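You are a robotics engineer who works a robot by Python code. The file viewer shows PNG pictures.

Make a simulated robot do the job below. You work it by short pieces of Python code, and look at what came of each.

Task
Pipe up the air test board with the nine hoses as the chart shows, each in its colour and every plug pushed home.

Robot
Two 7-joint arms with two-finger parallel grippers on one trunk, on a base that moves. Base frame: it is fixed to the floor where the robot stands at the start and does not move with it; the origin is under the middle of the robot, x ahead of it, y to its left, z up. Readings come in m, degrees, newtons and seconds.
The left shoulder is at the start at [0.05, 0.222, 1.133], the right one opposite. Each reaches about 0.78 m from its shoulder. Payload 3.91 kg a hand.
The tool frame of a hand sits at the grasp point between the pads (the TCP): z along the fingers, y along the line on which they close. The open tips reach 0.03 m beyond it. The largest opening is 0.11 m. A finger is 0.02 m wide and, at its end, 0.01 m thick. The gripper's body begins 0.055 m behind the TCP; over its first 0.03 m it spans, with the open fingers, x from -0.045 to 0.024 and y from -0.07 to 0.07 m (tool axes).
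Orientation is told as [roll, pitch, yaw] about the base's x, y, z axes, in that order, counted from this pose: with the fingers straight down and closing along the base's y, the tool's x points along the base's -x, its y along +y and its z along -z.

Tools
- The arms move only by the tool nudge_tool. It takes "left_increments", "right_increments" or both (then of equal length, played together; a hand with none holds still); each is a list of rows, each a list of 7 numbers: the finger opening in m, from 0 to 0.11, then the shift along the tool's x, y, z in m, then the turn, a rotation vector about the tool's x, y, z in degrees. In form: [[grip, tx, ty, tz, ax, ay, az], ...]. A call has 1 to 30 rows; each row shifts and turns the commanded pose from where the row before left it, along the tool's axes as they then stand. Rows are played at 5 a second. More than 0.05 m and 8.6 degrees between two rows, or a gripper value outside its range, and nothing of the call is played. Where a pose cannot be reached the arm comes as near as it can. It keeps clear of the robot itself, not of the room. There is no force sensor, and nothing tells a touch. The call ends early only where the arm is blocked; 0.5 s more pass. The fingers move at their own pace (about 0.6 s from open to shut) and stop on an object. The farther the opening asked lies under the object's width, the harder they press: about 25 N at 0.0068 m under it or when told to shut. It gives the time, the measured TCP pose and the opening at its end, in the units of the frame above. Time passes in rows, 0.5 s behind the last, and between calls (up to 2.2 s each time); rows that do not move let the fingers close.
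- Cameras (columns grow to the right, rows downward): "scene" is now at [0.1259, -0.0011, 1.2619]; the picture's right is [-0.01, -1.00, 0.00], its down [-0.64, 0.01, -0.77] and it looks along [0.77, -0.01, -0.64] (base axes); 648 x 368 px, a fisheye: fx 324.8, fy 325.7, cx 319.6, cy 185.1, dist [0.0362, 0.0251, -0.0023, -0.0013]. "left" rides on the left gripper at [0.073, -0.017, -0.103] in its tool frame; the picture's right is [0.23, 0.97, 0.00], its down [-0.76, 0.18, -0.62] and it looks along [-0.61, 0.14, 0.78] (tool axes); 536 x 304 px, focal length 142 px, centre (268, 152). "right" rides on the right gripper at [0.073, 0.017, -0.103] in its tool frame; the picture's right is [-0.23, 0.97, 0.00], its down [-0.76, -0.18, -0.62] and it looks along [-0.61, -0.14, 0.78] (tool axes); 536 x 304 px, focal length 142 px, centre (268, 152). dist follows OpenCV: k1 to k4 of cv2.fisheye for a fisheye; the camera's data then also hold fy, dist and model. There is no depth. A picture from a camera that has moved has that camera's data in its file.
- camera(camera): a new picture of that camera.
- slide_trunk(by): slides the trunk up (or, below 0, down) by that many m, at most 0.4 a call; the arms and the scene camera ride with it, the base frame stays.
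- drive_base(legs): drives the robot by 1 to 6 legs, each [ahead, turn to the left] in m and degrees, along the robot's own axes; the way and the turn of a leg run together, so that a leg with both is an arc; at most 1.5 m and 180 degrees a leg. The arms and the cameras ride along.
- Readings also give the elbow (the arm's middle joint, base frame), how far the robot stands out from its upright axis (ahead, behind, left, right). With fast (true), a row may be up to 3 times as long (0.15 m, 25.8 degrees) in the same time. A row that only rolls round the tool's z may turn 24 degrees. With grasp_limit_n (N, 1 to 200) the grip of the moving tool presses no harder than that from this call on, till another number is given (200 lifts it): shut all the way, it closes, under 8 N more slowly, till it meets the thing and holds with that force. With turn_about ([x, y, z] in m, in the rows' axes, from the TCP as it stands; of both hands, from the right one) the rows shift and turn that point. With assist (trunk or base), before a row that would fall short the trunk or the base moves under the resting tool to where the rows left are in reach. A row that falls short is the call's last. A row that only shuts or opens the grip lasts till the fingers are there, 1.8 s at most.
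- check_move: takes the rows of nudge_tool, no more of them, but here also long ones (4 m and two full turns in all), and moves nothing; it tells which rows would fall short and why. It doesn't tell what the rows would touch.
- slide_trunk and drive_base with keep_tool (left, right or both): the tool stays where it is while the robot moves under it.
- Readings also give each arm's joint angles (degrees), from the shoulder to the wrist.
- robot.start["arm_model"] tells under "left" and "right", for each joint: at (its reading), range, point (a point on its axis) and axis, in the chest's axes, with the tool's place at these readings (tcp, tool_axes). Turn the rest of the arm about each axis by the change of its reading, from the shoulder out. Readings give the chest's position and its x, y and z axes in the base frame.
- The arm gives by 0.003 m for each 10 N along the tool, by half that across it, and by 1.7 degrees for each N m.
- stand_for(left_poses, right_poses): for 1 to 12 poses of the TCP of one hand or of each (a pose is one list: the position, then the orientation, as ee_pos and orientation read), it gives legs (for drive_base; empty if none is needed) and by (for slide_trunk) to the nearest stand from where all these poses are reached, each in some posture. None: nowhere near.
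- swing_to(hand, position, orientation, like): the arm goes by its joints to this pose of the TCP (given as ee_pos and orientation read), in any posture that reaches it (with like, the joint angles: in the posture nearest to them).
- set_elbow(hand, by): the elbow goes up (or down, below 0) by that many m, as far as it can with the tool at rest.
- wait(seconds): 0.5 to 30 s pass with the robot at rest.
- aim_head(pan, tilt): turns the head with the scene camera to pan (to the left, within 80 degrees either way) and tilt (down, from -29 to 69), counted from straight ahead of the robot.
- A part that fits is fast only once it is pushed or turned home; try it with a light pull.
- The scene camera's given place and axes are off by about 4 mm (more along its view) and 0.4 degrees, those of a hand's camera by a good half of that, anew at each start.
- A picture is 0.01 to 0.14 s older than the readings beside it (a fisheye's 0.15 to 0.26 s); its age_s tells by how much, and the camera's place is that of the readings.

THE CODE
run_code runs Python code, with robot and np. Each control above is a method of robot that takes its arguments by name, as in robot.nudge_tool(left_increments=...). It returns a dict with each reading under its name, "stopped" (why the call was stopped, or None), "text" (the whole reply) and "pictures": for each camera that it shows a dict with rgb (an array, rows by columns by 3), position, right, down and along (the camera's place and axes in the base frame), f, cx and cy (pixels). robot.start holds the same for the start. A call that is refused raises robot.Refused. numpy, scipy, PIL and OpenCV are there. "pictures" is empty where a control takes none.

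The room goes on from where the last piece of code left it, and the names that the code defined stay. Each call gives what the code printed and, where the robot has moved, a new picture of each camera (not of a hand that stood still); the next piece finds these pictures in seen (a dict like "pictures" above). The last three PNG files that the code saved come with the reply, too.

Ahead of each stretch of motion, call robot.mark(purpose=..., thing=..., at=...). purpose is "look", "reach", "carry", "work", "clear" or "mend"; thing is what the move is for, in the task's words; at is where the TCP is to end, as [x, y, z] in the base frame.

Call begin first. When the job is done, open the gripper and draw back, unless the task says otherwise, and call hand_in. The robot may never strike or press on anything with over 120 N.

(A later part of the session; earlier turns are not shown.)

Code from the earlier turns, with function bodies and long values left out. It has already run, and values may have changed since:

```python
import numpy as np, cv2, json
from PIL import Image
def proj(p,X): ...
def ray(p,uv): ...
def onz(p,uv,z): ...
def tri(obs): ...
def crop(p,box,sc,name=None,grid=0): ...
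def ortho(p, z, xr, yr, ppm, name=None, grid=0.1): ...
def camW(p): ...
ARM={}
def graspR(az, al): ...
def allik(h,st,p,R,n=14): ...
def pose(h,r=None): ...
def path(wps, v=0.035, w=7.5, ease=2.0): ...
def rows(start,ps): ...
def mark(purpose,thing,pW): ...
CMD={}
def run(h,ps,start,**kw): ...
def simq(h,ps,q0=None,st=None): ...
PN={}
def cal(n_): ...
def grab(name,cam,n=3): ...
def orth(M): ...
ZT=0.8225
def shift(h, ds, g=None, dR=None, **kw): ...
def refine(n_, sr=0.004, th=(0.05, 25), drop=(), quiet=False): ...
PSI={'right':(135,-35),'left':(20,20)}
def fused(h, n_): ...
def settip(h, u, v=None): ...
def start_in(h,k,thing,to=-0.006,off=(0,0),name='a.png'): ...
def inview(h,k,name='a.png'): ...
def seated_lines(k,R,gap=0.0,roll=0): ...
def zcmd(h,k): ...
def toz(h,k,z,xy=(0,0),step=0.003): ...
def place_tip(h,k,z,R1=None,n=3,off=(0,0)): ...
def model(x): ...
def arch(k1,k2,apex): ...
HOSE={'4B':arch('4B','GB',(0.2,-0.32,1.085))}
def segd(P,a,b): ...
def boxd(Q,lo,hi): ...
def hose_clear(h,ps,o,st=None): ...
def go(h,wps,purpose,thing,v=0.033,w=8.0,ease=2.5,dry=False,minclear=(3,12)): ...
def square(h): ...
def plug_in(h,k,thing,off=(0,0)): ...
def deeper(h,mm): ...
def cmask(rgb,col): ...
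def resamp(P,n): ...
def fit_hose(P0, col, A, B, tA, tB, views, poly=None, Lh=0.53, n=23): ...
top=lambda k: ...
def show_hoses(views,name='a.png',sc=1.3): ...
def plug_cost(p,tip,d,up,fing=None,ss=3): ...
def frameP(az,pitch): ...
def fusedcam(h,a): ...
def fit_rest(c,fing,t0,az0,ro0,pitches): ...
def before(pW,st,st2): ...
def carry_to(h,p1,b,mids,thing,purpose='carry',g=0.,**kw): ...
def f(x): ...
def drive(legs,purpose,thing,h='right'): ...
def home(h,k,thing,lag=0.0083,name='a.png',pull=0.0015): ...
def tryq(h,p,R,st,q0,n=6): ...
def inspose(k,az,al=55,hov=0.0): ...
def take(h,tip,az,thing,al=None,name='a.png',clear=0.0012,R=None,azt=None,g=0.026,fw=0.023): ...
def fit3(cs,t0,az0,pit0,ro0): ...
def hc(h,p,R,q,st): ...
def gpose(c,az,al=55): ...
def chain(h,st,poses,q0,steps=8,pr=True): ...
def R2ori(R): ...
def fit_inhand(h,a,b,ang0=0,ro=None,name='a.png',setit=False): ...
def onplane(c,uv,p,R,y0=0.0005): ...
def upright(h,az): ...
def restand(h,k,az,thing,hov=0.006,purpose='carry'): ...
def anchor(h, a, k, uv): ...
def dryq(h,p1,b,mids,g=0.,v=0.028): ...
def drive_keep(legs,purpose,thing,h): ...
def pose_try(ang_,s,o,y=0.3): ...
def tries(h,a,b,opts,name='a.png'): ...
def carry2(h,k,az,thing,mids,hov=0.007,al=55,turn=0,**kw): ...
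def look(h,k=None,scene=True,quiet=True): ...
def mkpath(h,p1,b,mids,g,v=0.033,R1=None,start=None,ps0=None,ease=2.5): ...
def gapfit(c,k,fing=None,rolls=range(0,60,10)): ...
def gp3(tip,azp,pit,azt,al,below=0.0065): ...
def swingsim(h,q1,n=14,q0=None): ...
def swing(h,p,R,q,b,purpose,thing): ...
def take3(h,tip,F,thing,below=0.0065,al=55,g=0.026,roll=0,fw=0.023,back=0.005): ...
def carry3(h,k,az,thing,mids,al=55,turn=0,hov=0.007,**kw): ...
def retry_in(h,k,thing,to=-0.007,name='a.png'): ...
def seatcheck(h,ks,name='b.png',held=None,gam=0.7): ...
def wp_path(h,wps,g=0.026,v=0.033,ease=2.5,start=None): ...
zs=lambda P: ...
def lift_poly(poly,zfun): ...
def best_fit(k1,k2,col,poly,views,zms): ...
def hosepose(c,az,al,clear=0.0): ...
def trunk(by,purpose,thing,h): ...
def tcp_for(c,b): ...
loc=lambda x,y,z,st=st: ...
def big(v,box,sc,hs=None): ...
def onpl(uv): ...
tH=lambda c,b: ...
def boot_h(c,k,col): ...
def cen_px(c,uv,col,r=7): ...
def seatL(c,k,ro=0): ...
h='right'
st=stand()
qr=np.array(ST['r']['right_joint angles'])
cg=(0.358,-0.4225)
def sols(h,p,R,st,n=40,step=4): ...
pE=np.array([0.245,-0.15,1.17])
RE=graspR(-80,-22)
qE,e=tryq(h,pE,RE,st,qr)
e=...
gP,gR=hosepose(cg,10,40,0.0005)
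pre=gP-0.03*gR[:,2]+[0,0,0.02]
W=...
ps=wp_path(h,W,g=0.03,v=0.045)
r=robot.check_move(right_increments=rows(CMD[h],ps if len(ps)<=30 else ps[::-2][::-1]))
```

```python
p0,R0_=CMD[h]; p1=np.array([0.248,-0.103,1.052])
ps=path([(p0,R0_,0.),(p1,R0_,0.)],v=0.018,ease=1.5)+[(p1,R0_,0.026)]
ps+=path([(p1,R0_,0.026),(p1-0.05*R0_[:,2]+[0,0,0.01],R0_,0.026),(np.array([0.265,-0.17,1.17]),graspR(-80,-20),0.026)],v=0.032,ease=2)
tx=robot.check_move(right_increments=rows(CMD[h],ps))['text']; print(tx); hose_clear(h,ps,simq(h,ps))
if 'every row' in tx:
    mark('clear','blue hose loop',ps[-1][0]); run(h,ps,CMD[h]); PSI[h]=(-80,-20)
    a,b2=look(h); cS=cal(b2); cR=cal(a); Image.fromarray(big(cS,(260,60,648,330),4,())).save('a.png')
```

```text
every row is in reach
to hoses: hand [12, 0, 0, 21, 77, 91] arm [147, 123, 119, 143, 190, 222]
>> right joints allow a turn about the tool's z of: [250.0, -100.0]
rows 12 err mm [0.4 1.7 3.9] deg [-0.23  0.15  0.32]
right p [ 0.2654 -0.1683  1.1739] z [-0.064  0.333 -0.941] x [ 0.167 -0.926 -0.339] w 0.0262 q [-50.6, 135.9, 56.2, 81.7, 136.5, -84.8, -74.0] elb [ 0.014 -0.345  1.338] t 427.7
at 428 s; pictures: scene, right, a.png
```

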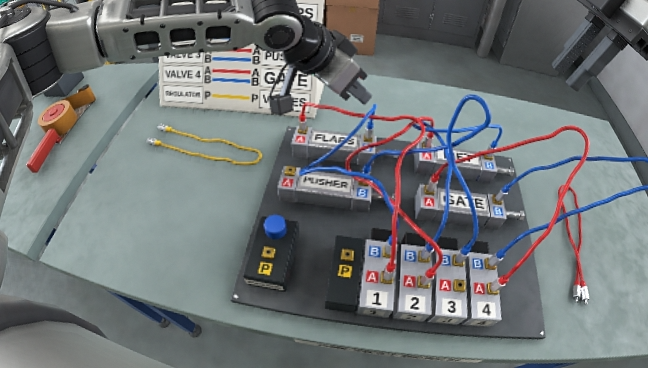

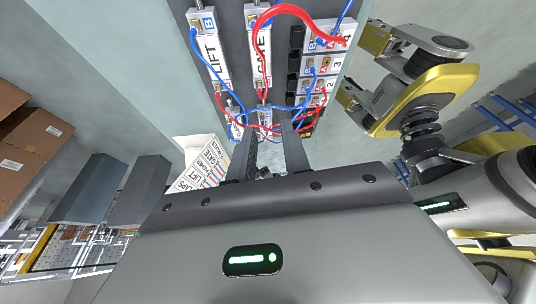

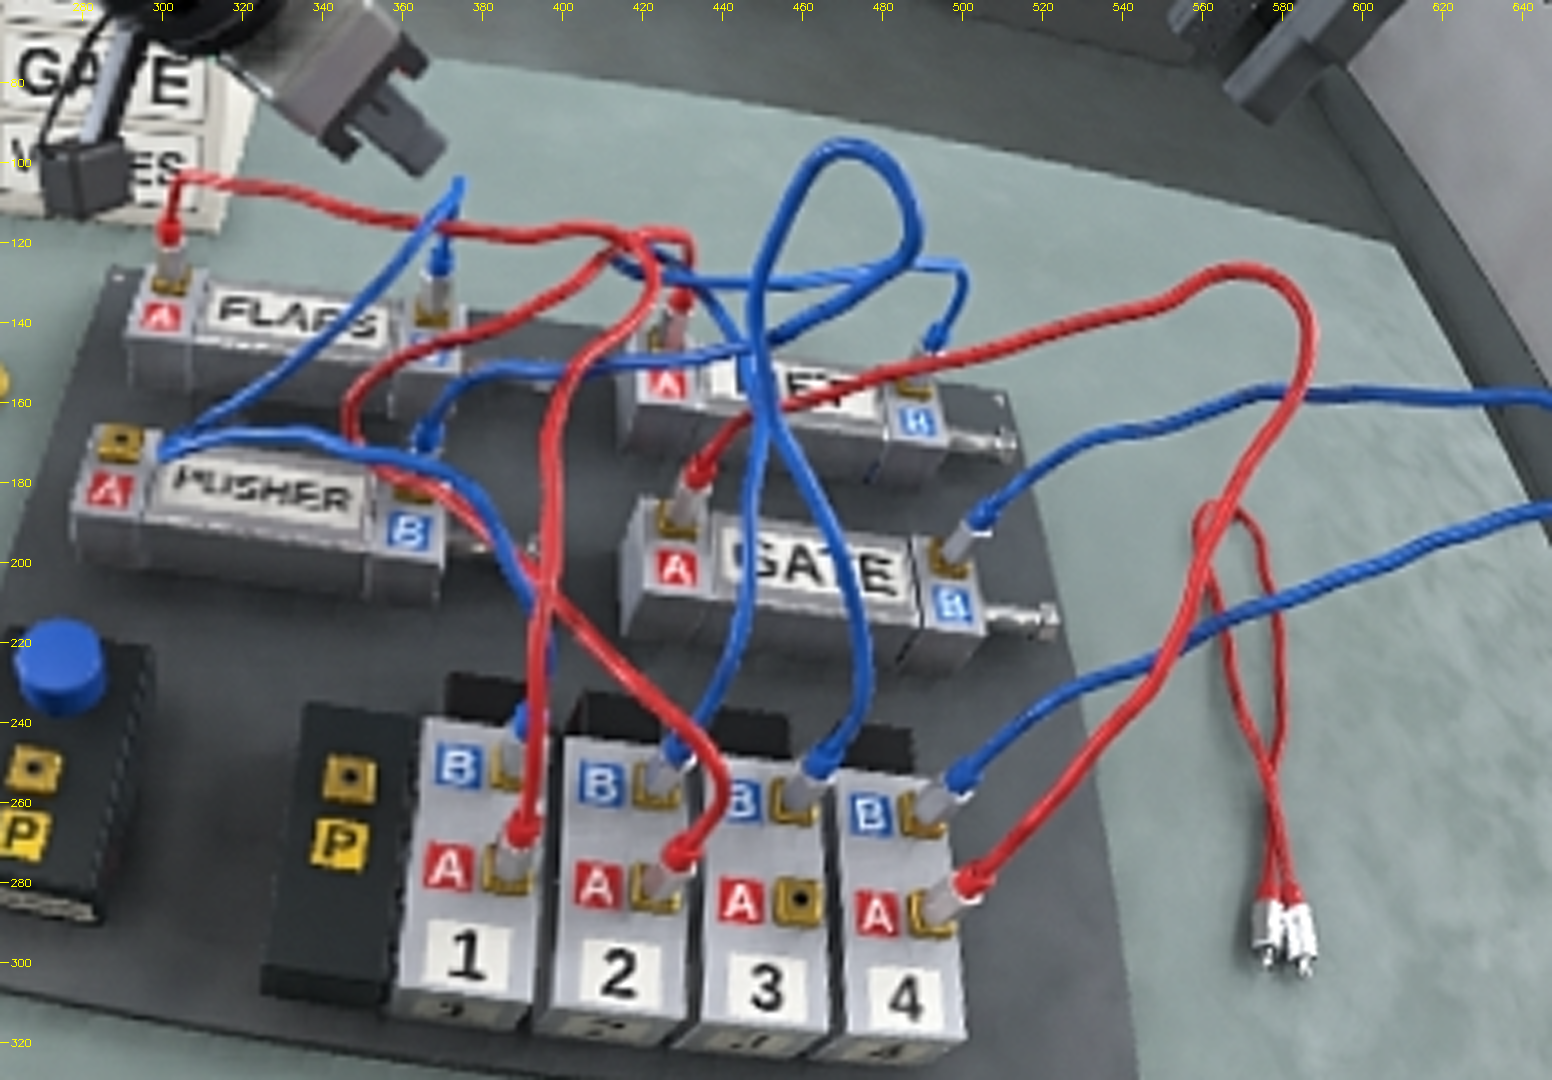

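```python
print([onz(cS,uv,0).round(2).tolist() for uv in[(600,85),(625,125),(642,160)]])
pT=np.array([0.335,-0.44,1.0]); b=(10,40); qT,e=tryq(h,pT,graspR(*b),st,[80,72,-88,72,-76,44,-19]); print(qT.round(0),e); swingsim(h,qT)
try: swing(h,pT,graspR(*b),qT,b,'reach','red hose')
except robot.Refused as ex: print('refused',ex)
```

```text
[[2.6, -2.25, 0.0], [2.0, -2.23, 0.0], [1.58, -2.18, 0.0]]
[ 81.  74. -90.  73. -78.  42. -19.] 5.460177815497983e-06
[[0.27, -0.17, 1.17], [0.32, -0.39, 1.22], [0.28, -0.58, 1.29], [0.24, -0.66, 1.29], [0.26, -0.64, 1.23], [0.31, -0.55, 1.13], [0.34, -0.46, 1.03]]
clear [147 190]
[(95, 214), (98, 230), (140, 246), (183, 260), (229, 272), (261, 277), (272, 276), (262, 267), (245, 249), (207, 225), (156, 196), (113, 165), (87, 135), (78, 109)]
right p [ 0.3355 -0.4412  0.9999] z [ 0.634  0.109 -0.766] x [0.754 0.134 0.643] w 0.0262 q [76.5, 73.3, -84.2, 72.8, -79.7, 43.4, -18.6] elb [-0.071 -0.425  1.187] t 433.8
at 434 s; pictures: scene, right
```

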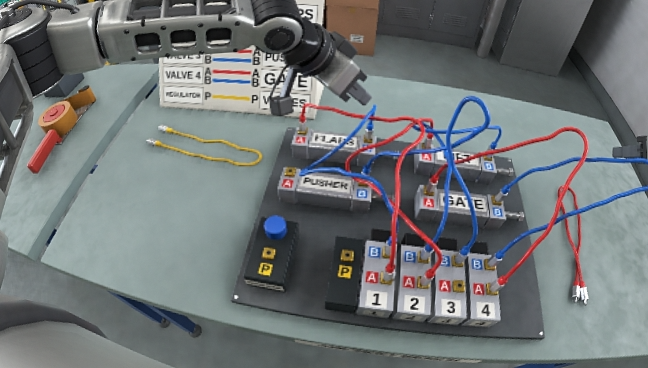

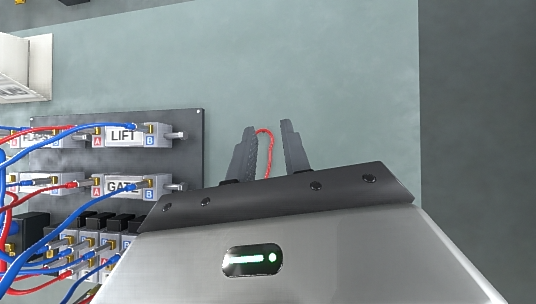

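```python
a,_=look(h,scene=False); c,p,R=fusedcam(h,a); CMD[h]=(p,R)
o=ortho(c,ZT+0.003,(0.27,0.41),(-0.47,-0.34),5000,None,0.02); o2=ortho(cS,ZT+0.003,(0.27,0.41),(-0.47,-0.34),5000,None,0.02)
Image.fromarray(np.hstack([o,o2])).save('a.png'); print(fused(h,a)[2])
```

```text
[[-0.  -0.3 -0.7]
 [-0.3  1.1  0.5]]
at 434 s; pictures: a.png
```

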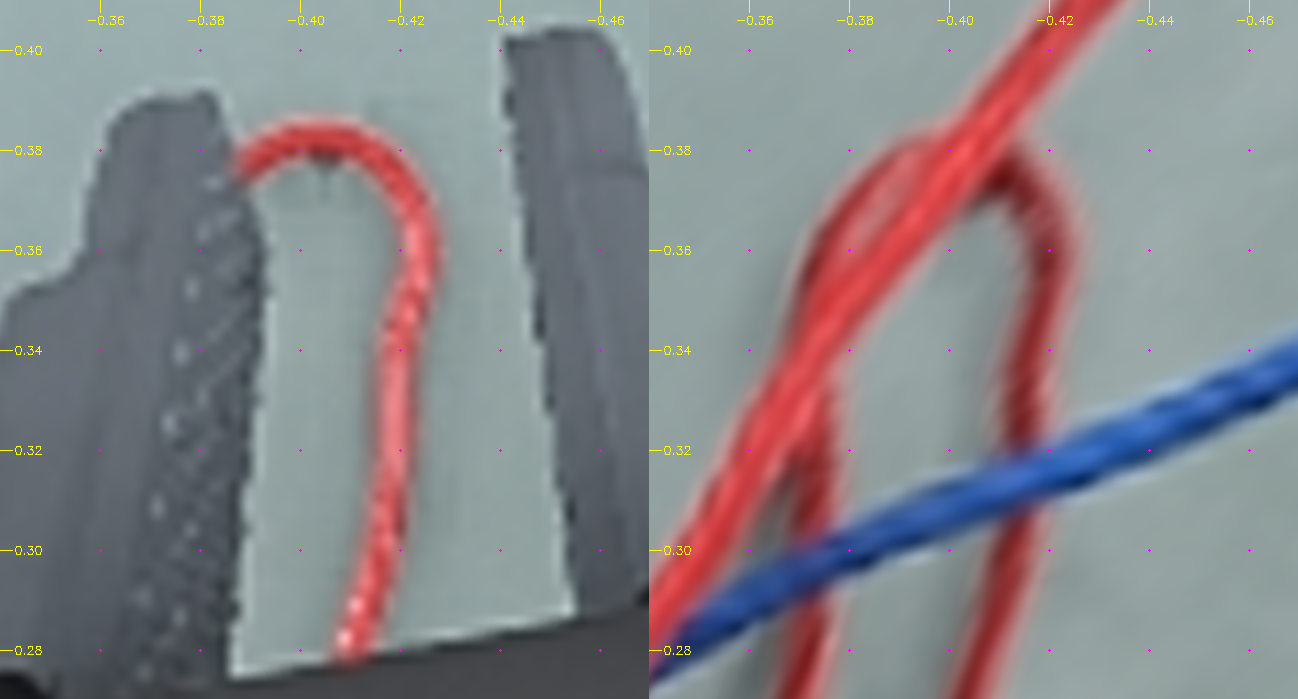

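```python
b=(8,27); gP,gR=hosepose((0.361,-0.4238),*b,0.0); p0,R0_=CMD[h]
ps=path([(p0,R0_,0.026),(gP+[-0.004,-0.002,0.06],graspR(8,29),0.02),(gP+[0,0,0.015],gR,0.02),(gP,gR,0.02)],v=0.026,ease=3); ps=[(p_,R_,0.02) for p_,R_,_ in ps]; ps+=[ps[-1],(gP,gR,0.0)]
o=simq(h,ps); print(o[-1]); hose_clear(h,ps,o)
tx=robot.check_move(right_increments=rows(CMD[h],ps))['text']; print(tx)
if 'every row' in tx:
    mark('reach','red hose',gP); run(h,ps,CMD[h]); PSI[h]=b
    a,_=look(h,scene=False); Image.fromarray(big(cal(a),(220,95,320,185),9,())).save('a.png')
```

```text
(array([ 69.3903,  52.9741, -94.855 ,  47.1034, -72.795 ,  40.5238, -23.866 ]), np.float64(9.642320586951095e-05))
to hoses: hand [79, 85, 94, 104, 111, 111] arm [108, 90, 68, 55, 53, 53]
every row is in reach
>> right joints allow a turn about the tool's z of: [200.0, -150.0]
rows 11 err mm [-1.2  0.5  2.8] deg [ 0.   -0.   -0.15]
right p [ 0.3552 -0.424   0.8566] z [ 0.45   0.062 -0.891] x [0.883 0.122 0.454] w 0.0 q [65.8, 53.7, -86.3, 48.5, -79.6, 43.0, -21.8] elb [ 0.007 -0.376  1.132] t 436.4
at 436 s; pictures: scene, right, a.png
```

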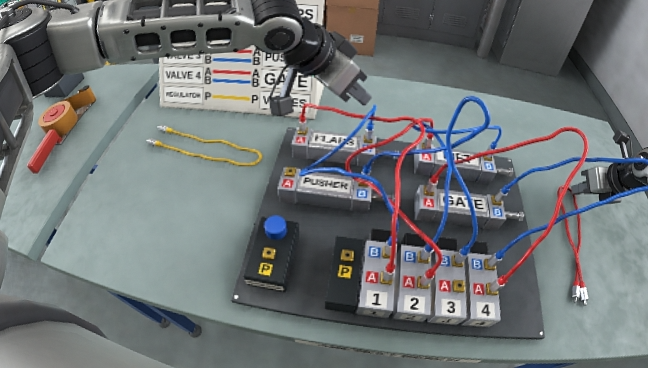

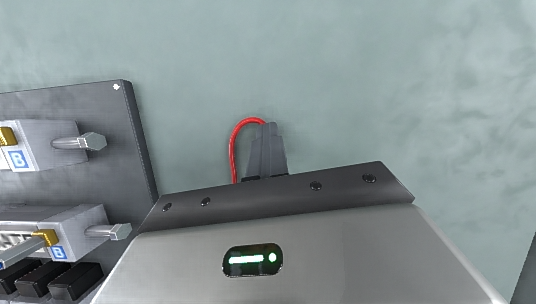

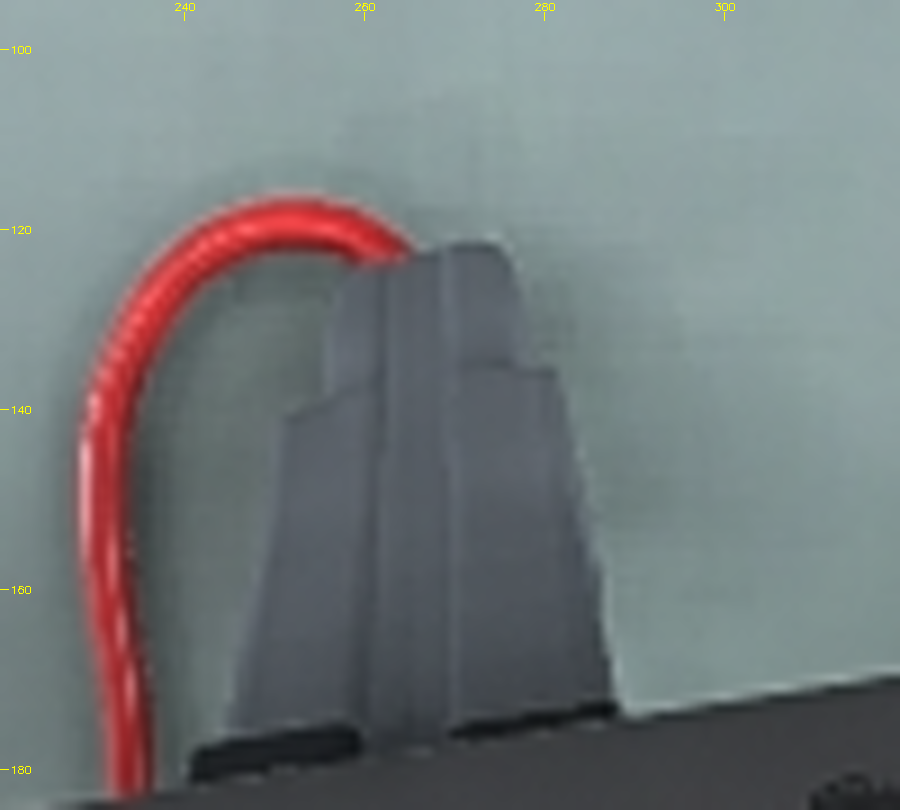

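```python
p0,R0_=CMD[h]; b=(8,17); gP,gR=hosepose((0.358,-0.4238),*b,-0.0022)
ps=[(p0,R0_,0.018)]+path([(p0,R0_,0.018),(gP,gR,0.018)],v=0.01,w=4,ease=1)
tx=robot.check_move(right_increments=rows(CMD[h],ps))['text']; print(tx,simq(h,ps)[-1])
if 'every row' in tx:
    mark('mend','red hose',gP); run(h,ps,CMD[h]); PSI[h]=b
    a,_=look(h,scene=False); p,R,dd=fused(h,a); print(dd,'corner',((p+R@[-0.01,0,0.03])[2]-ZT)*1e3); Image.fromarray(big(cal(a),(220,95,320,185),9,())).save('a.png')
```

```text
every row is in reach (array([ 70.6222,  44.1438, -92.8417,  32.8233, -75.7114,  53.9454, -26.1206]), np.float64(4.745975031978208e-05))
>> right joints allow a turn about the tool's z of: [200.0, -140.0]
rows 5 err mm [0.6 1.4 5.4] deg [ 0.   -0.71 -0.38]
right p [ 0.3593 -0.4223  0.8573] z [ 0.302  0.039 -0.953] x [0.944 0.127 0.304] w 0.0175 q [69.6, 45.3, -88.2, 35.3, -80.5, 54.6, -23.8] elb [ 0.039 -0.35   1.131] t 438.0
[[ 0.5 -0.7 -0.6]
 [ 0.7  0.2  0.4]] corner 3.1016432012248574
at 438 s; pictures: scene, right, a.png
```

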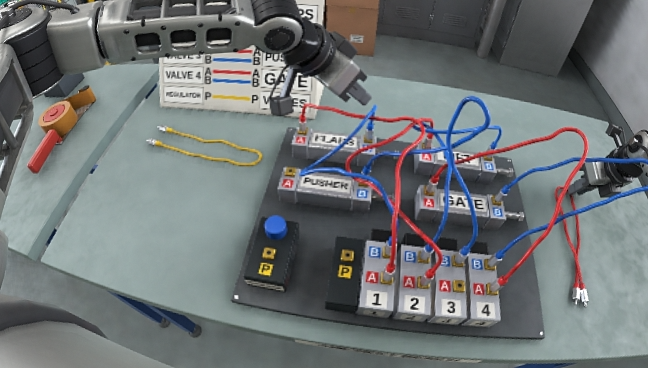

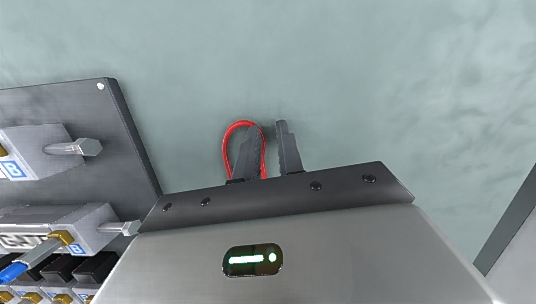

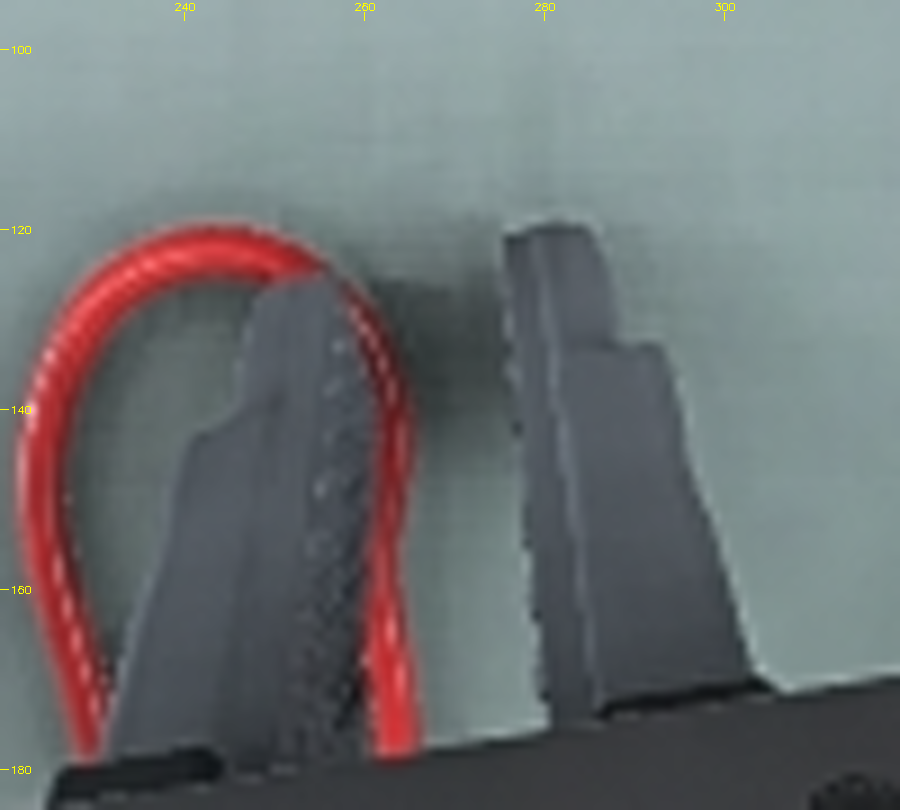

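```python
c,p,R=fusedcam(h,a); pts=np.array([onz(c,uv,ZT+0.003) for uv in[(244,122),(256,126),(263,141),(262,158),(264,175),(224,148)]]); print(pts.round(4),(p+R@[-0.01,0,0.03]).round(4))
b=(3,17); cg2=(0.342,np.interp(0.342,pts[2:5,0][::-1],pts[2:5,1][::-1])); print(cg2)
gP,gR=hosepose(cg2,*b,-0.001); p0,R0_=CMD[h]
ps=[(p0+[0,0,0.007],R0_,0.018),(p0+[-0.003,0.001,0.014],R0_,0.022),(gP+[0.004,0,0.013],gR,0.022),(gP+[0,0,0.009],gR,0.022),(gP+[0,0,0.003],gR,0.022),(gP,gR,0.022)]
tx=robot.check_move(right_increments=rows(CMD[h],ps))['text']; print(tx)
if 'every row' in tx:
    mark('mend','red hose',gP); run(h,ps,CMD[h]); PSI[h]=b
    a,_=look(h,scene=False); p,R,dd=fused(h,a); print(dd,'corner',((p+R@[-0.01,0,0.03])[2]-ZT)*1e3); Image.fromarray(big(cal(a),(220,95,320,185),9,())).save('a.png')
```

```text
[[ 0.3802 -0.3962  0.8255]
 [ 0.375  -0.4087  0.8255]
 [ 0.3576 -0.4146  0.8255]
 [ 0.3369 -0.4113  0.8255]
 [ 0.3139 -0.4115  0.8255]
 [ 0.3522 -0.3682  0.8255]] [ 0.3593 -0.4226  0.8256]
(0.342, np.float64(-0.4121341666009251))
every row is in reach
>> right joints allow a turn about the tool's z of: [180.0, -160.0]
rows 6 err mm [-1.3  0.9  0.5] deg [0.28 0.11 0.04]
right p [ 0.3415 -0.4112  0.8536] z [ 0.29   0.02  -0.957] x [0.956 0.049 0.291] w 0.0213 q [71.1, 51.0, -94.2, 48.3, -83.0, 51.3, -9.8] elb [ 0.022 -0.372  1.143] t 439.4
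[[ 0.7 -0.7 -0.4]
 [ 1.2  0.3  0.2]] corner -0.5712102970771848
at 439 s; pictures: scene, right, a.png
```

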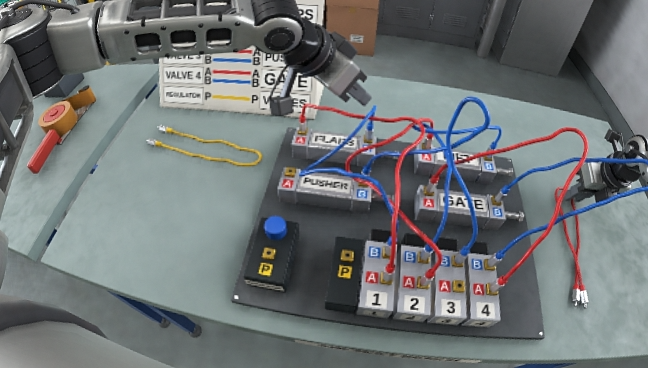

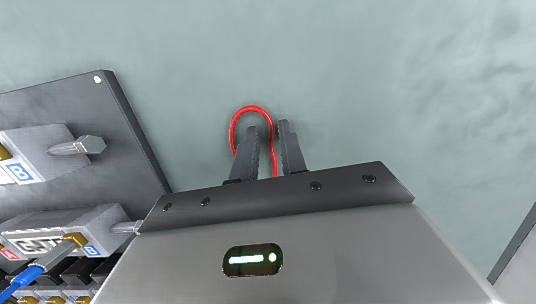

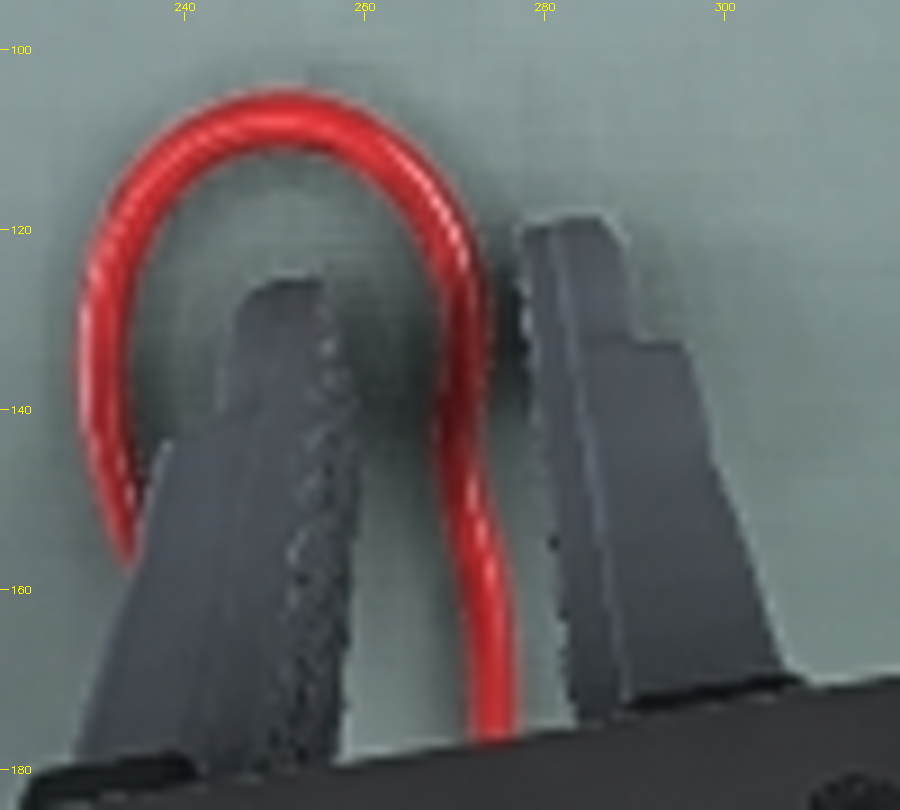

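```python
mark('reach','red hose',CMD[h][0]); shift(h,[[0,-0.0005,-0.0007],[0,-0.0005,-0.0007]],g=[0.022,0.0])
a,_=look(h,scene=False); Image.fromarray(big(cal(a),(220,95,320,185),9,())).save('a.png')
```

```text
>> right joints allow a turn about the tool's z of: [180.0, -160.0]
rows 2 err mm [ 0.8 -0.1  0.2] deg [0.28 0.11 0.04]
right p [ 0.3436 -0.4127  0.8526] z [ 0.29   0.02  -0.957] x [0.956 0.049 0.291] w 0.0052 q [70.9, 50.8, -94.1, 47.8, -82.7, 51.3, -10.1] elb [ 0.024 -0.371  1.14 ] t 440.1
at 440 s; pictures: scene, right, a.png
```

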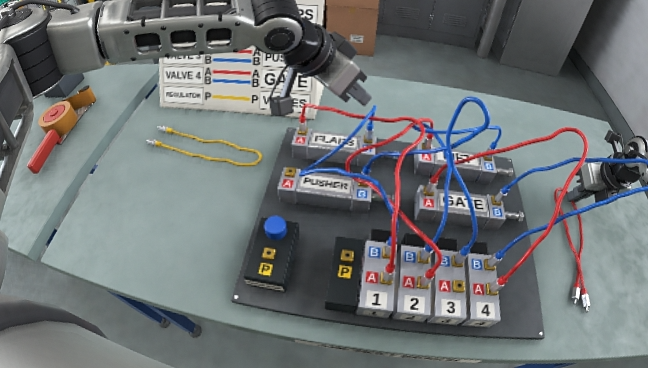

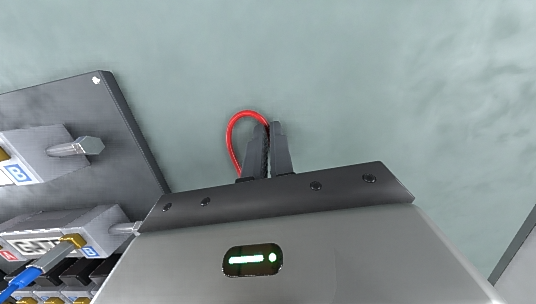

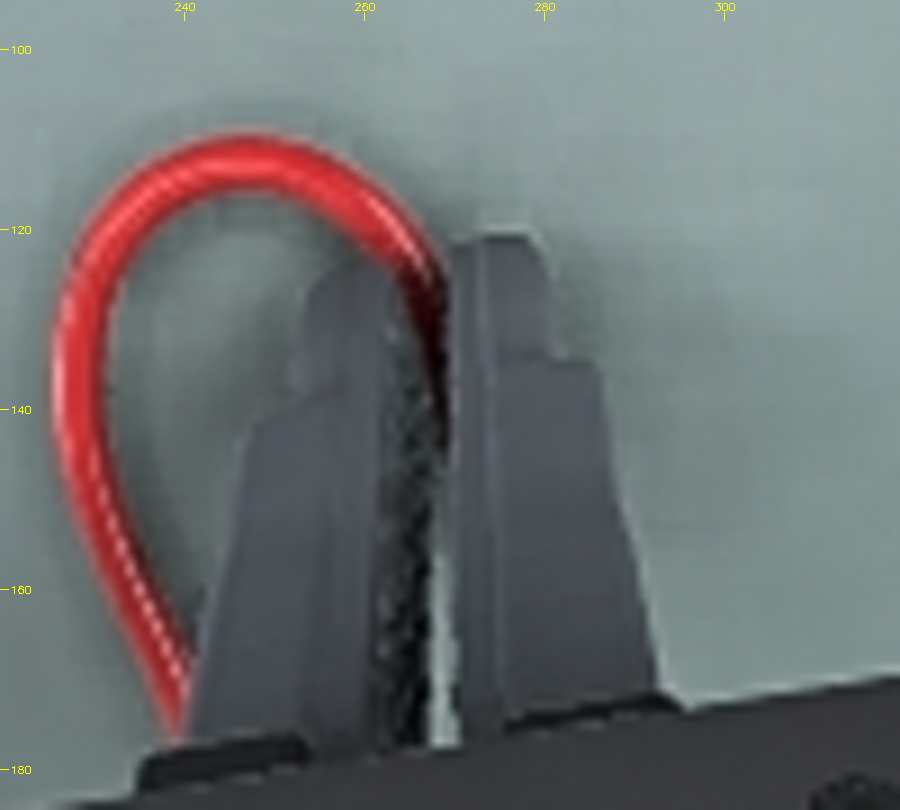

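```python
ps=wp_path(h,[((0.338,-0.425,0.93),(4,28)),((0.33,-0.445,1.06),(6,52)),((0.345,-0.445,1.19),(10,76))],g=0.0,v=0.026,ease=3)
tx=robot.check_move(right_increments=rows(CMD[h],ps))['text']; print(tx)
if 'every row' in tx:
    mark('carry','red hose',ps[-1][0]); run(h,ps,CMD[h]); PSI[h]=(10,76)
    ims=[]
    for i in range(3): ims.append(crop(camW(robot.camera(camera='scene')['pictures']['scene']),(528,60,648,300),3.5,None,20))
    Image.fromarray(np.hstack(ims)).save('a.png')
```

```text
right rows 17 clear [ 2 73] [[71, 52, -95, 49, -83, 51, -10], [78, 66, -94, 68, -86, 46, -6], [83, 78, -91, 80, -83, 36, -10], [88, 84, -87, 85, -71, 27, -21], [90, 84, -85, 83, -56, 23, -36], [90, 84, -85, 83, -56, 23, -36]] 0.0001
to hoses: hand [97, 86, 82, 71, 68, 73, 86, 106, 115] arm [37, 52, 72, 93, 114, 132, 151, 168, 173]
every row is in reach
>> right joints allow a turn about the tool's z of: [210.0, -140.0]
rows 17 err mm [ 0.1  2.5 -0.9] deg [-0.17  0.27 -0.23]
right p [ 0.3451 -0.4425  1.1891] z [ 0.955  0.164 -0.247] x [0.243 0.044 0.969] w 0.0051 q [78.7, 84.0, -72.1, 83.8, -61.0, 24.0, -31.8] elb [-0.119 -0.44   1.204] t 444.0
at 444 s; pictures: scene, right, a.png
```

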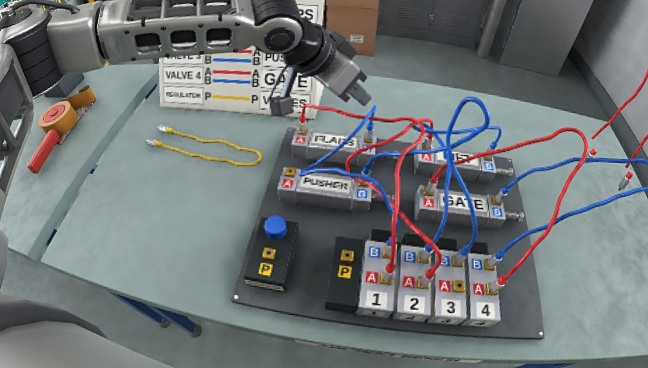

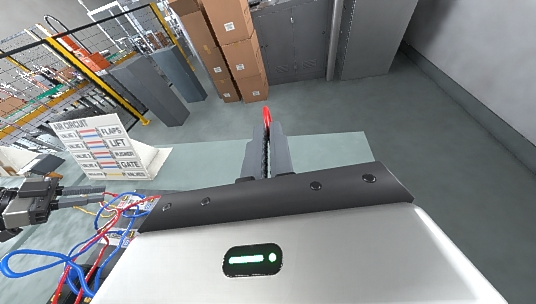

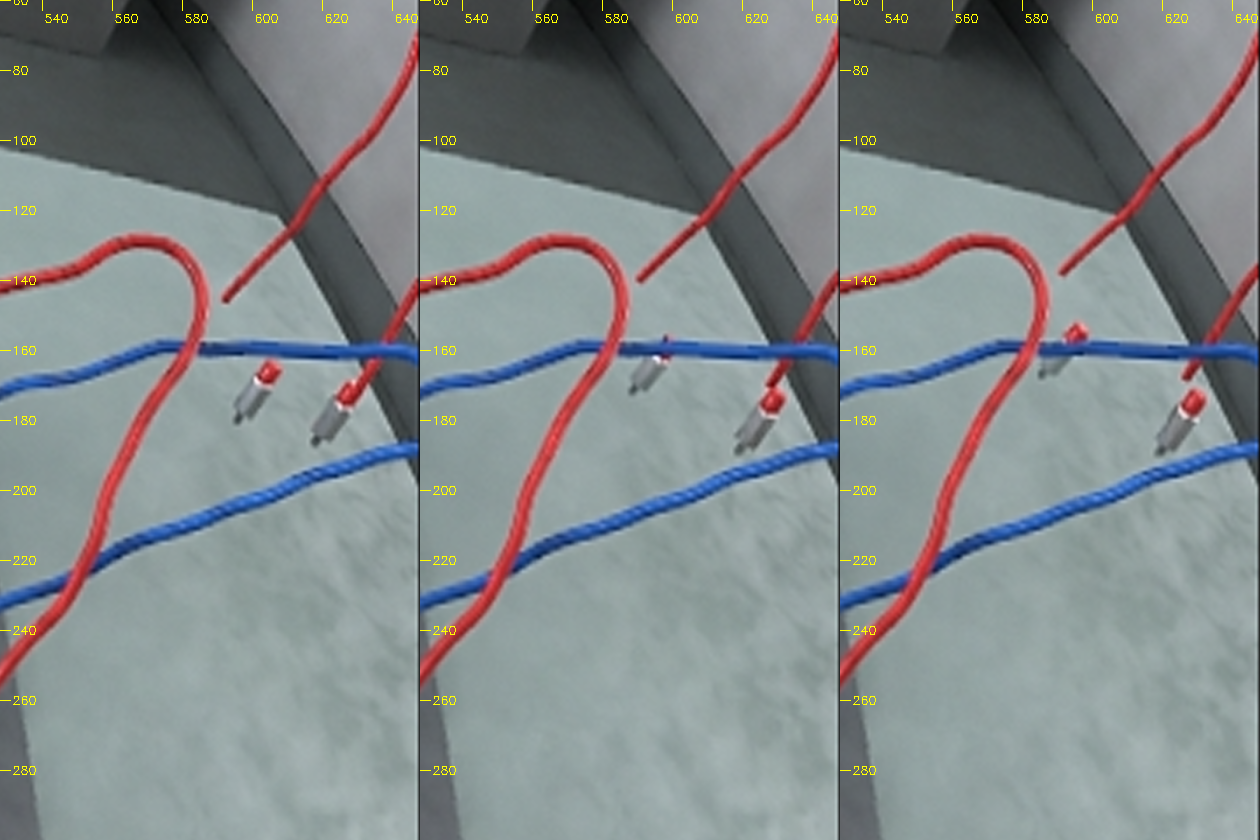

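```python
ims=[]
for i in range(3):
    r=robot.camera(camera='scene'); ims.append(crop(camW(r['pictures']['scene']),(568,100,648,220),4,None,20)); print(r.get('time'))
grab('Sh','scene',2); refine('Sh',0.003,(0.13,15),quiet=True); grab('Lh','left',3); PN['Lh']=PN.get('L139',np.zeros(6))
Image.fromarray(np.hstack(ims)).save('a.png'); Image.fromarray(big(cal('Lh'),(0,60,200,260),5,())).save('b.png')
print(proj(cal('Lh'),np.array([[0.37,-0.44,1.18],[0.35,-0.44,0.9]])))
```

```text
None
None
None
[[125.4436 202.2875]
 [146.0896 117.8714]]
at 447 s; pictures: a.png, b.png
```

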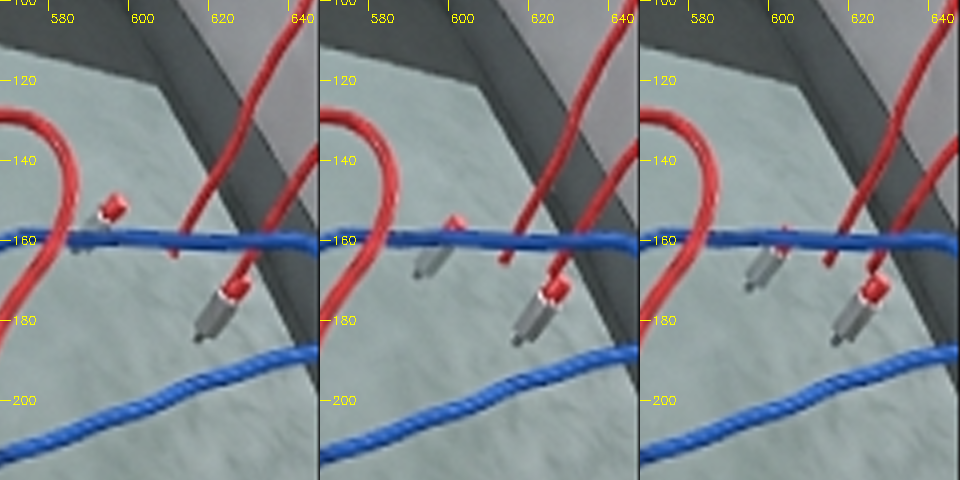

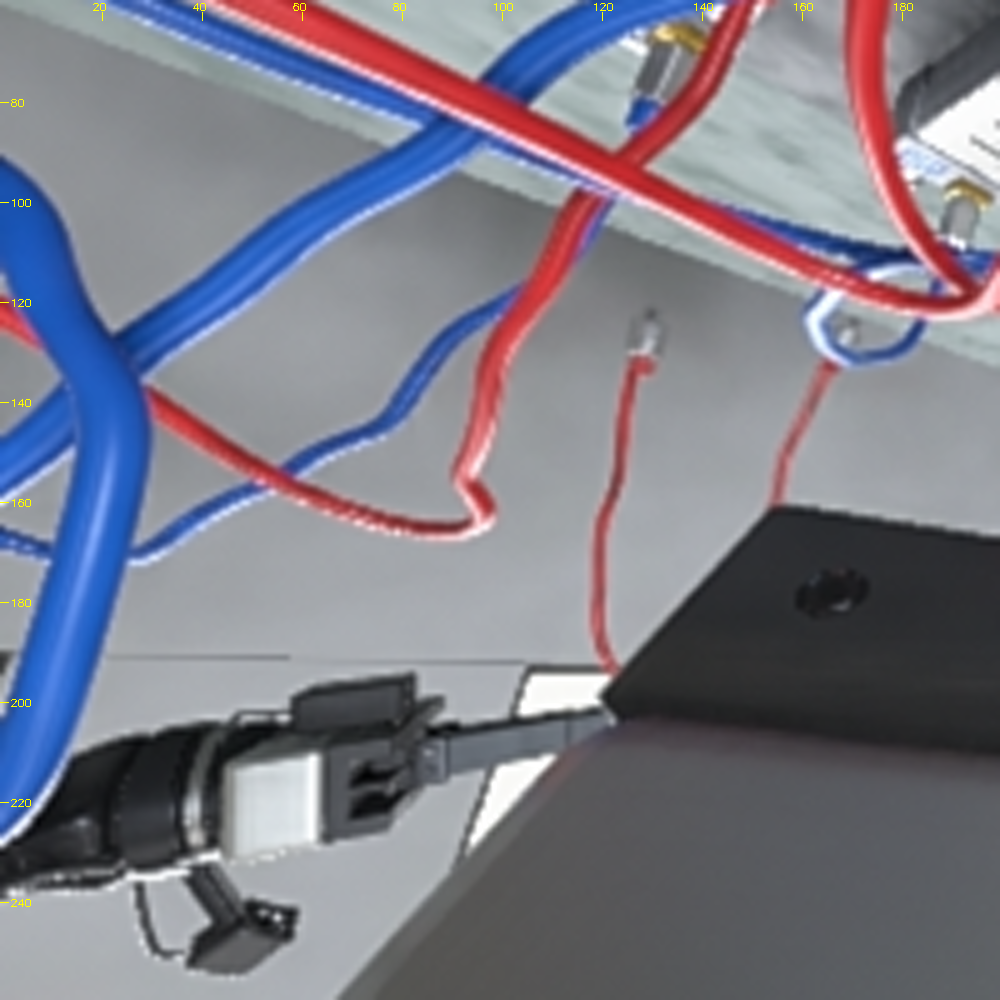

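```python
cS=cal('Sh'); cL=cal('Lh'); p,R=pose('right'); pin=p+R@[-0.005,0,0.027]
for nm,u1,u2 in[('G tip',(617,186),(130,121.5)),('G boot',(626.5,172.5),(128.5,132.5)),('F tip',(596,173),(168,121)),('F boot',(604,161),(165,133))]:
    X,e=tri([(cS,u1),(cL,u2)]); print(nm,X.round(3),(X-pin).round(3),e)
print(pin)
```

```text
G tip [ 0.316 -0.456  0.924] [-0.053 -0.017 -0.253] [[0.2, -0.9], [-0.3, -0.6]]
G boot [ 0.322 -0.455  0.961] [-0.048 -0.017 -0.217] [[0.2, -1.0], [-0.4, -0.6]]
F tip [ 0.419 -0.491  0.863] [ 0.049 -0.053 -0.315] [[0.8, -4.0], [-1.2, -2.3]]
F boot [ 0.414 -0.476  0.914] [ 0.045 -0.037 -0.263] [[0.9, -6.1], [-2.0, -3.3]]
[ 0.3696 -0.4383  1.1776]
at 447 s; pictures: none, as the robot has not moved
```

```python
h='left'; HOSE['3B']=resamp(np.array([top('3B'),(0.15,-0.085,0.96),(0.19,-0.06,0.995),(0.235,-0.04,1.03),(0.255,-0.045,1.075),(0.265,-0.07,1.09),(0.26,-0.085,1.06),(0.245,-0.04,1.02),(0.25,0.02,0.98),(0.27,0.065,0.945),top('PB')]),40)[0]
b=(120,-35); p1=np.array([0.212,0.50,0.925])
ps=mkpath(h,p1,b,[((0.315,0.21,1.04),0.25),((0.245,0.42,1.0),0.8)],0.034)
tx=robot.check_move(left_increments=rows(CMD[h],ps))['text']; print(tx)
if 'every row' in tx:
    mark('reach','red hose plug',p1); run(h,ps,CMD[h]); PSI[h]=b
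def tcp_pin(c,b): return np.array(c)-graspR(*b)@[-0.005,0,0.027]
h='right'
W=[((0.385,-0.42,1.30),(12,78)),((0.41,-0.28,1.39),(18,80)),((0.40,-0.03,1.385),(32,80)),((0.33,0.25,1.33),(58,78)),((0.245,0.365,1.22),(73,76)),((0.235,0.375,1.15),(75,76))]
ps=wp_path(h,[(tcp_pin(c,b),b) for c,b in W],g=0.0,v=0.03,ease=4)
print(robot.check_move(right_increments=rows(CMD[h],ps[::-2][::-1]))['text'])
Pall=np.vstack(list(HOSE.values())); o=[]
for p_,R_,g in ps[::2]:
    pin=p_+R_@[-0.005,0,0.027]; f=R_[:,2]*[1,1,0]; f/=np.linalg.norm(f)
    o.append([int(1e3*segd(Pall,pin+s*f,pin+s*f-[0,0,dz]).min()) for s,dz in((-0.055,0.255),(0.045,0.30))])
print(o)
```

```text
left rows 17 clear [ 72 123] [[91, 37, -100, 97, 75, -42, 23], [90, 62, -94, 109, 91, -48, -4], [84, 83, -93, 105, 110, -52, -41], [76, 89, -99, 92, 126, -51, -74], [75, 89, -100, 91, 127, -51, -76]] 0.0001
to hoses: hand [17, 42, 73, 103, 140, 182, 227, 268, 284] arm [171, 201, 233, 263, 296, 332, 365, 386, 394]
every row is in reach
>> left joints allow a turn about the tool's z of: [90.0, -240.0]
rows 17 err mm [-1.1 -0.9  2.2] deg [ 0.09  0.24 -0.16]
left p [0.2109 0.4991 0.9272] z [ 0.282 -0.496 -0.821] x [-0.41   0.711 -0.571] w 0.0337 q [79.1, 89.0, -102.4, 91.4, 126.1, -51.6, -74.9] elb [-0.106  0.596  1.196] t 453.1
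right rows 40 clear [322 267] [[82, 84, -75, 83, -60, 25, -33], [99, 79, -78, 78, -68, 36, -24], [111, 68, -79, 74, -77, 44, -12], [115, 60, -80, 82, -87, 42, 5], [115, 51, -81, 90, -97, 40, 22], [114, 39, -81, 90, -104, 39, 31], [112, 26, -81, 87, -105, 36, 34], [110, 12, -81, 82, -103, 31, 31], [105, 1, -84, 81, -104, 25, 29], [94, -4, -88, 82, -118, 19, 33], [89, -5, -88, 83, -123, 19, 33]] 0.0002
to hoses: hand [117, 139, 182, 226, 259, 284, 285, 288, 276, 274, 275, 272, 272, 271, 276, 275, 270, 259, 228, 201] arm [175, 192, 217, 232, 235, 235, 229, 222, 212, 203, 195, 190, 190, 193, 200, 207, 196, 172, 140, 122]
every row is in reach
[[181, 245], [182, 247], [180, 244], [173, 230], [160, 203], [142, 180], [112, 160], [101, 150], [118, 150], [100, 146], [102, 143], [123, 122], [136, 120], [127, 109], [128, 119], [128, 150], [127, 190], [129, 220], [135, 232], [137, 235]]
at 453 s; pictures: scene, left
```

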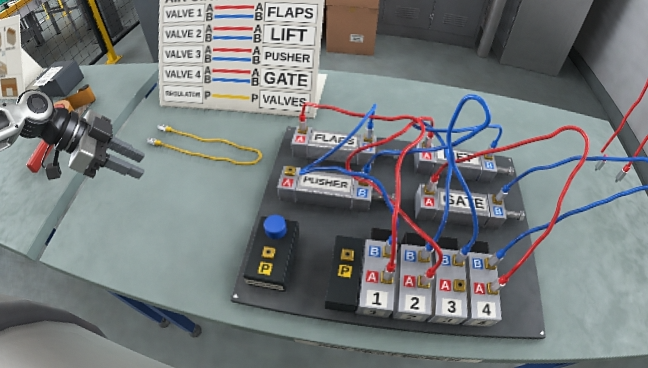

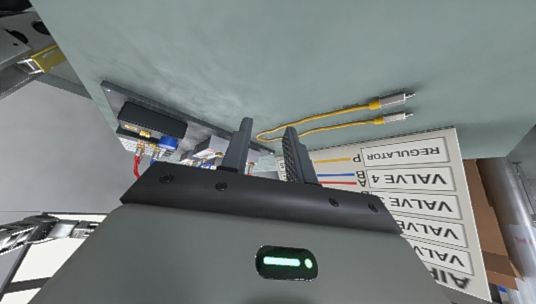

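```python
grab('Sh','scene',2); refine('Sh',0.003,(0.13,15),quiet=True); cS=cal('Sh'); Image.fromarray(crop(cS,(578,130,648,200),12,None,10)).save('a.png')
p,R=pose('right'); pin=p+R@[-0.005,0,0.027]
for uv in[(597,171.5),(617,184)]:
    d=ray(cS,uv); print([((cS['position']+d*(y-cS['position'][1])/d[1])-pin).round(3).tolist() for y in(-0.43,-0.445,-0.46)])
```

```text
[[-0.008, 0.008, -0.273], [0.005, -0.007, -0.285], [0.017, -0.022, -0.297]]
[[-0.07, 0.008, -0.238], [-0.059, -0.007, -0.249], [-0.048, -0.022, -0.26]]
at 456 s; pictures: a.png
```

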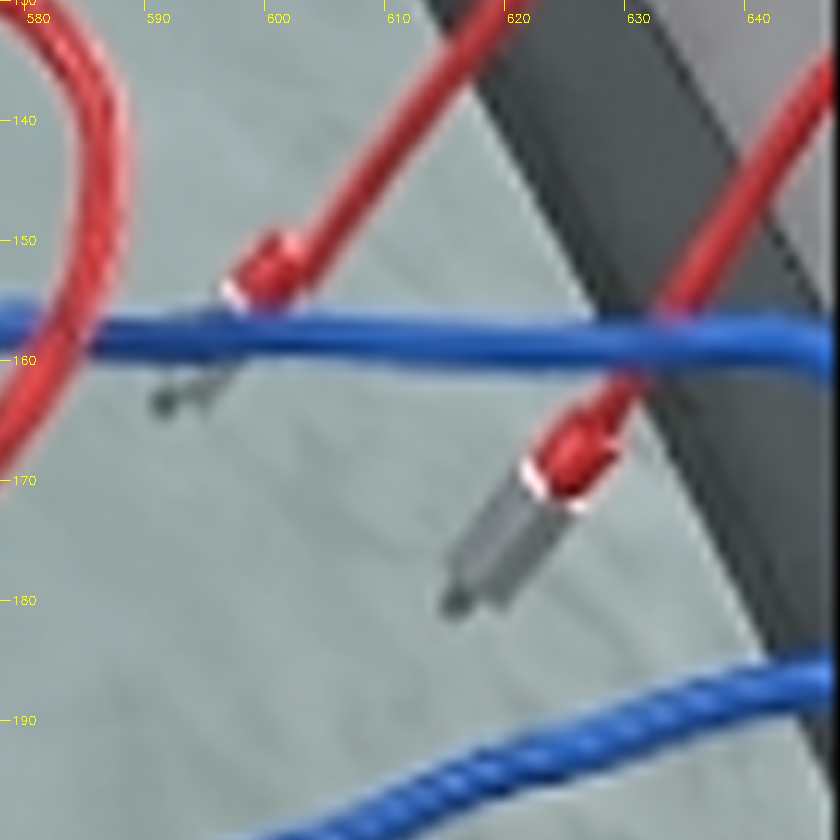

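```python
W=[((0.39,-0.41,1.30),(13,78)),((0.41,-0.26,1.375),(20,80)),((0.40,-0.03,1.37),(33,80)),((0.33,0.24,1.32),(58,78)),((0.25,0.36,1.21),(73,76)),((0.24,0.375,1.125),(75,76))]
for v in np.arange(0.036,0.05,0.001):
    ps=path([(CMD[h][0],CMD[h][1],0.)]+[(tcp_pin(c,b),graspR(*b),0.) for c,b in W],v=v,w=8,ease=4.5)
    if len(ps)<=30: break
print(v,len(ps)); tx=robot.check_move(right_increments=rows(CMD[h],ps))['text']; print(tx)
if 'every row' in tx:
    mark('carry','red hose to PUSHER A',ps[-1][0]); run(h,ps,CMD[h]); PSI[h]=(75,76)
```

```text
0.042 30
every row is in reach
>> right joints allow a turn about the tool's z of: [140.0, -260.0]
rows 30 err mm [ 3.7  0.2 -0.3] deg [ 0.28 -0.1  -0.05]
right p [0.2373 0.3511 1.1361] z [ 0.252  0.938 -0.237] x [0.061 0.229 0.972] w 0.0051 q [82.7, -5.0, -86.2, 80.9, -123.2, 18.9, 26.0] elb [ 0.132 -0.111  1.169] t 464.2
at 464 s; pictures: scene, right
```

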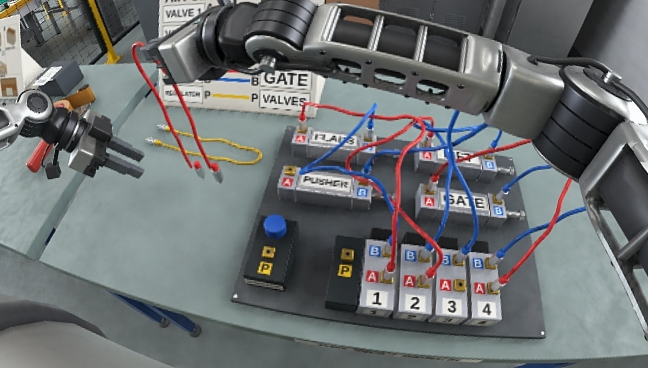

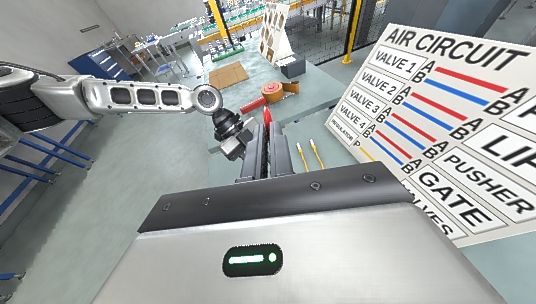

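```python
ims=[]; seq=[]
for i in range(4):
    grab('Lq%d'%i,'left',1); grab('Sq%d'%i,'scene',1)
refine('Sq3',0.003,(0.13,15),quiet=True); refine('Lq3',0.006,(0.09,15),quiet=True)
for i in range(3): PN['Sq%d'%i]=PN['Sq3']
Image.fromarray(np.vstack([np.hstack([crop(cal('Sq%d'%i),(175,140,235,195),7,None,10) for i in range(4)]),np.hstack([crop(cal('Lq%d'%i),(200,90,305,186),4,None,10) for i in range(4)])])).save('a.png')
```

```text
at 467 s; pictures: a.png
```

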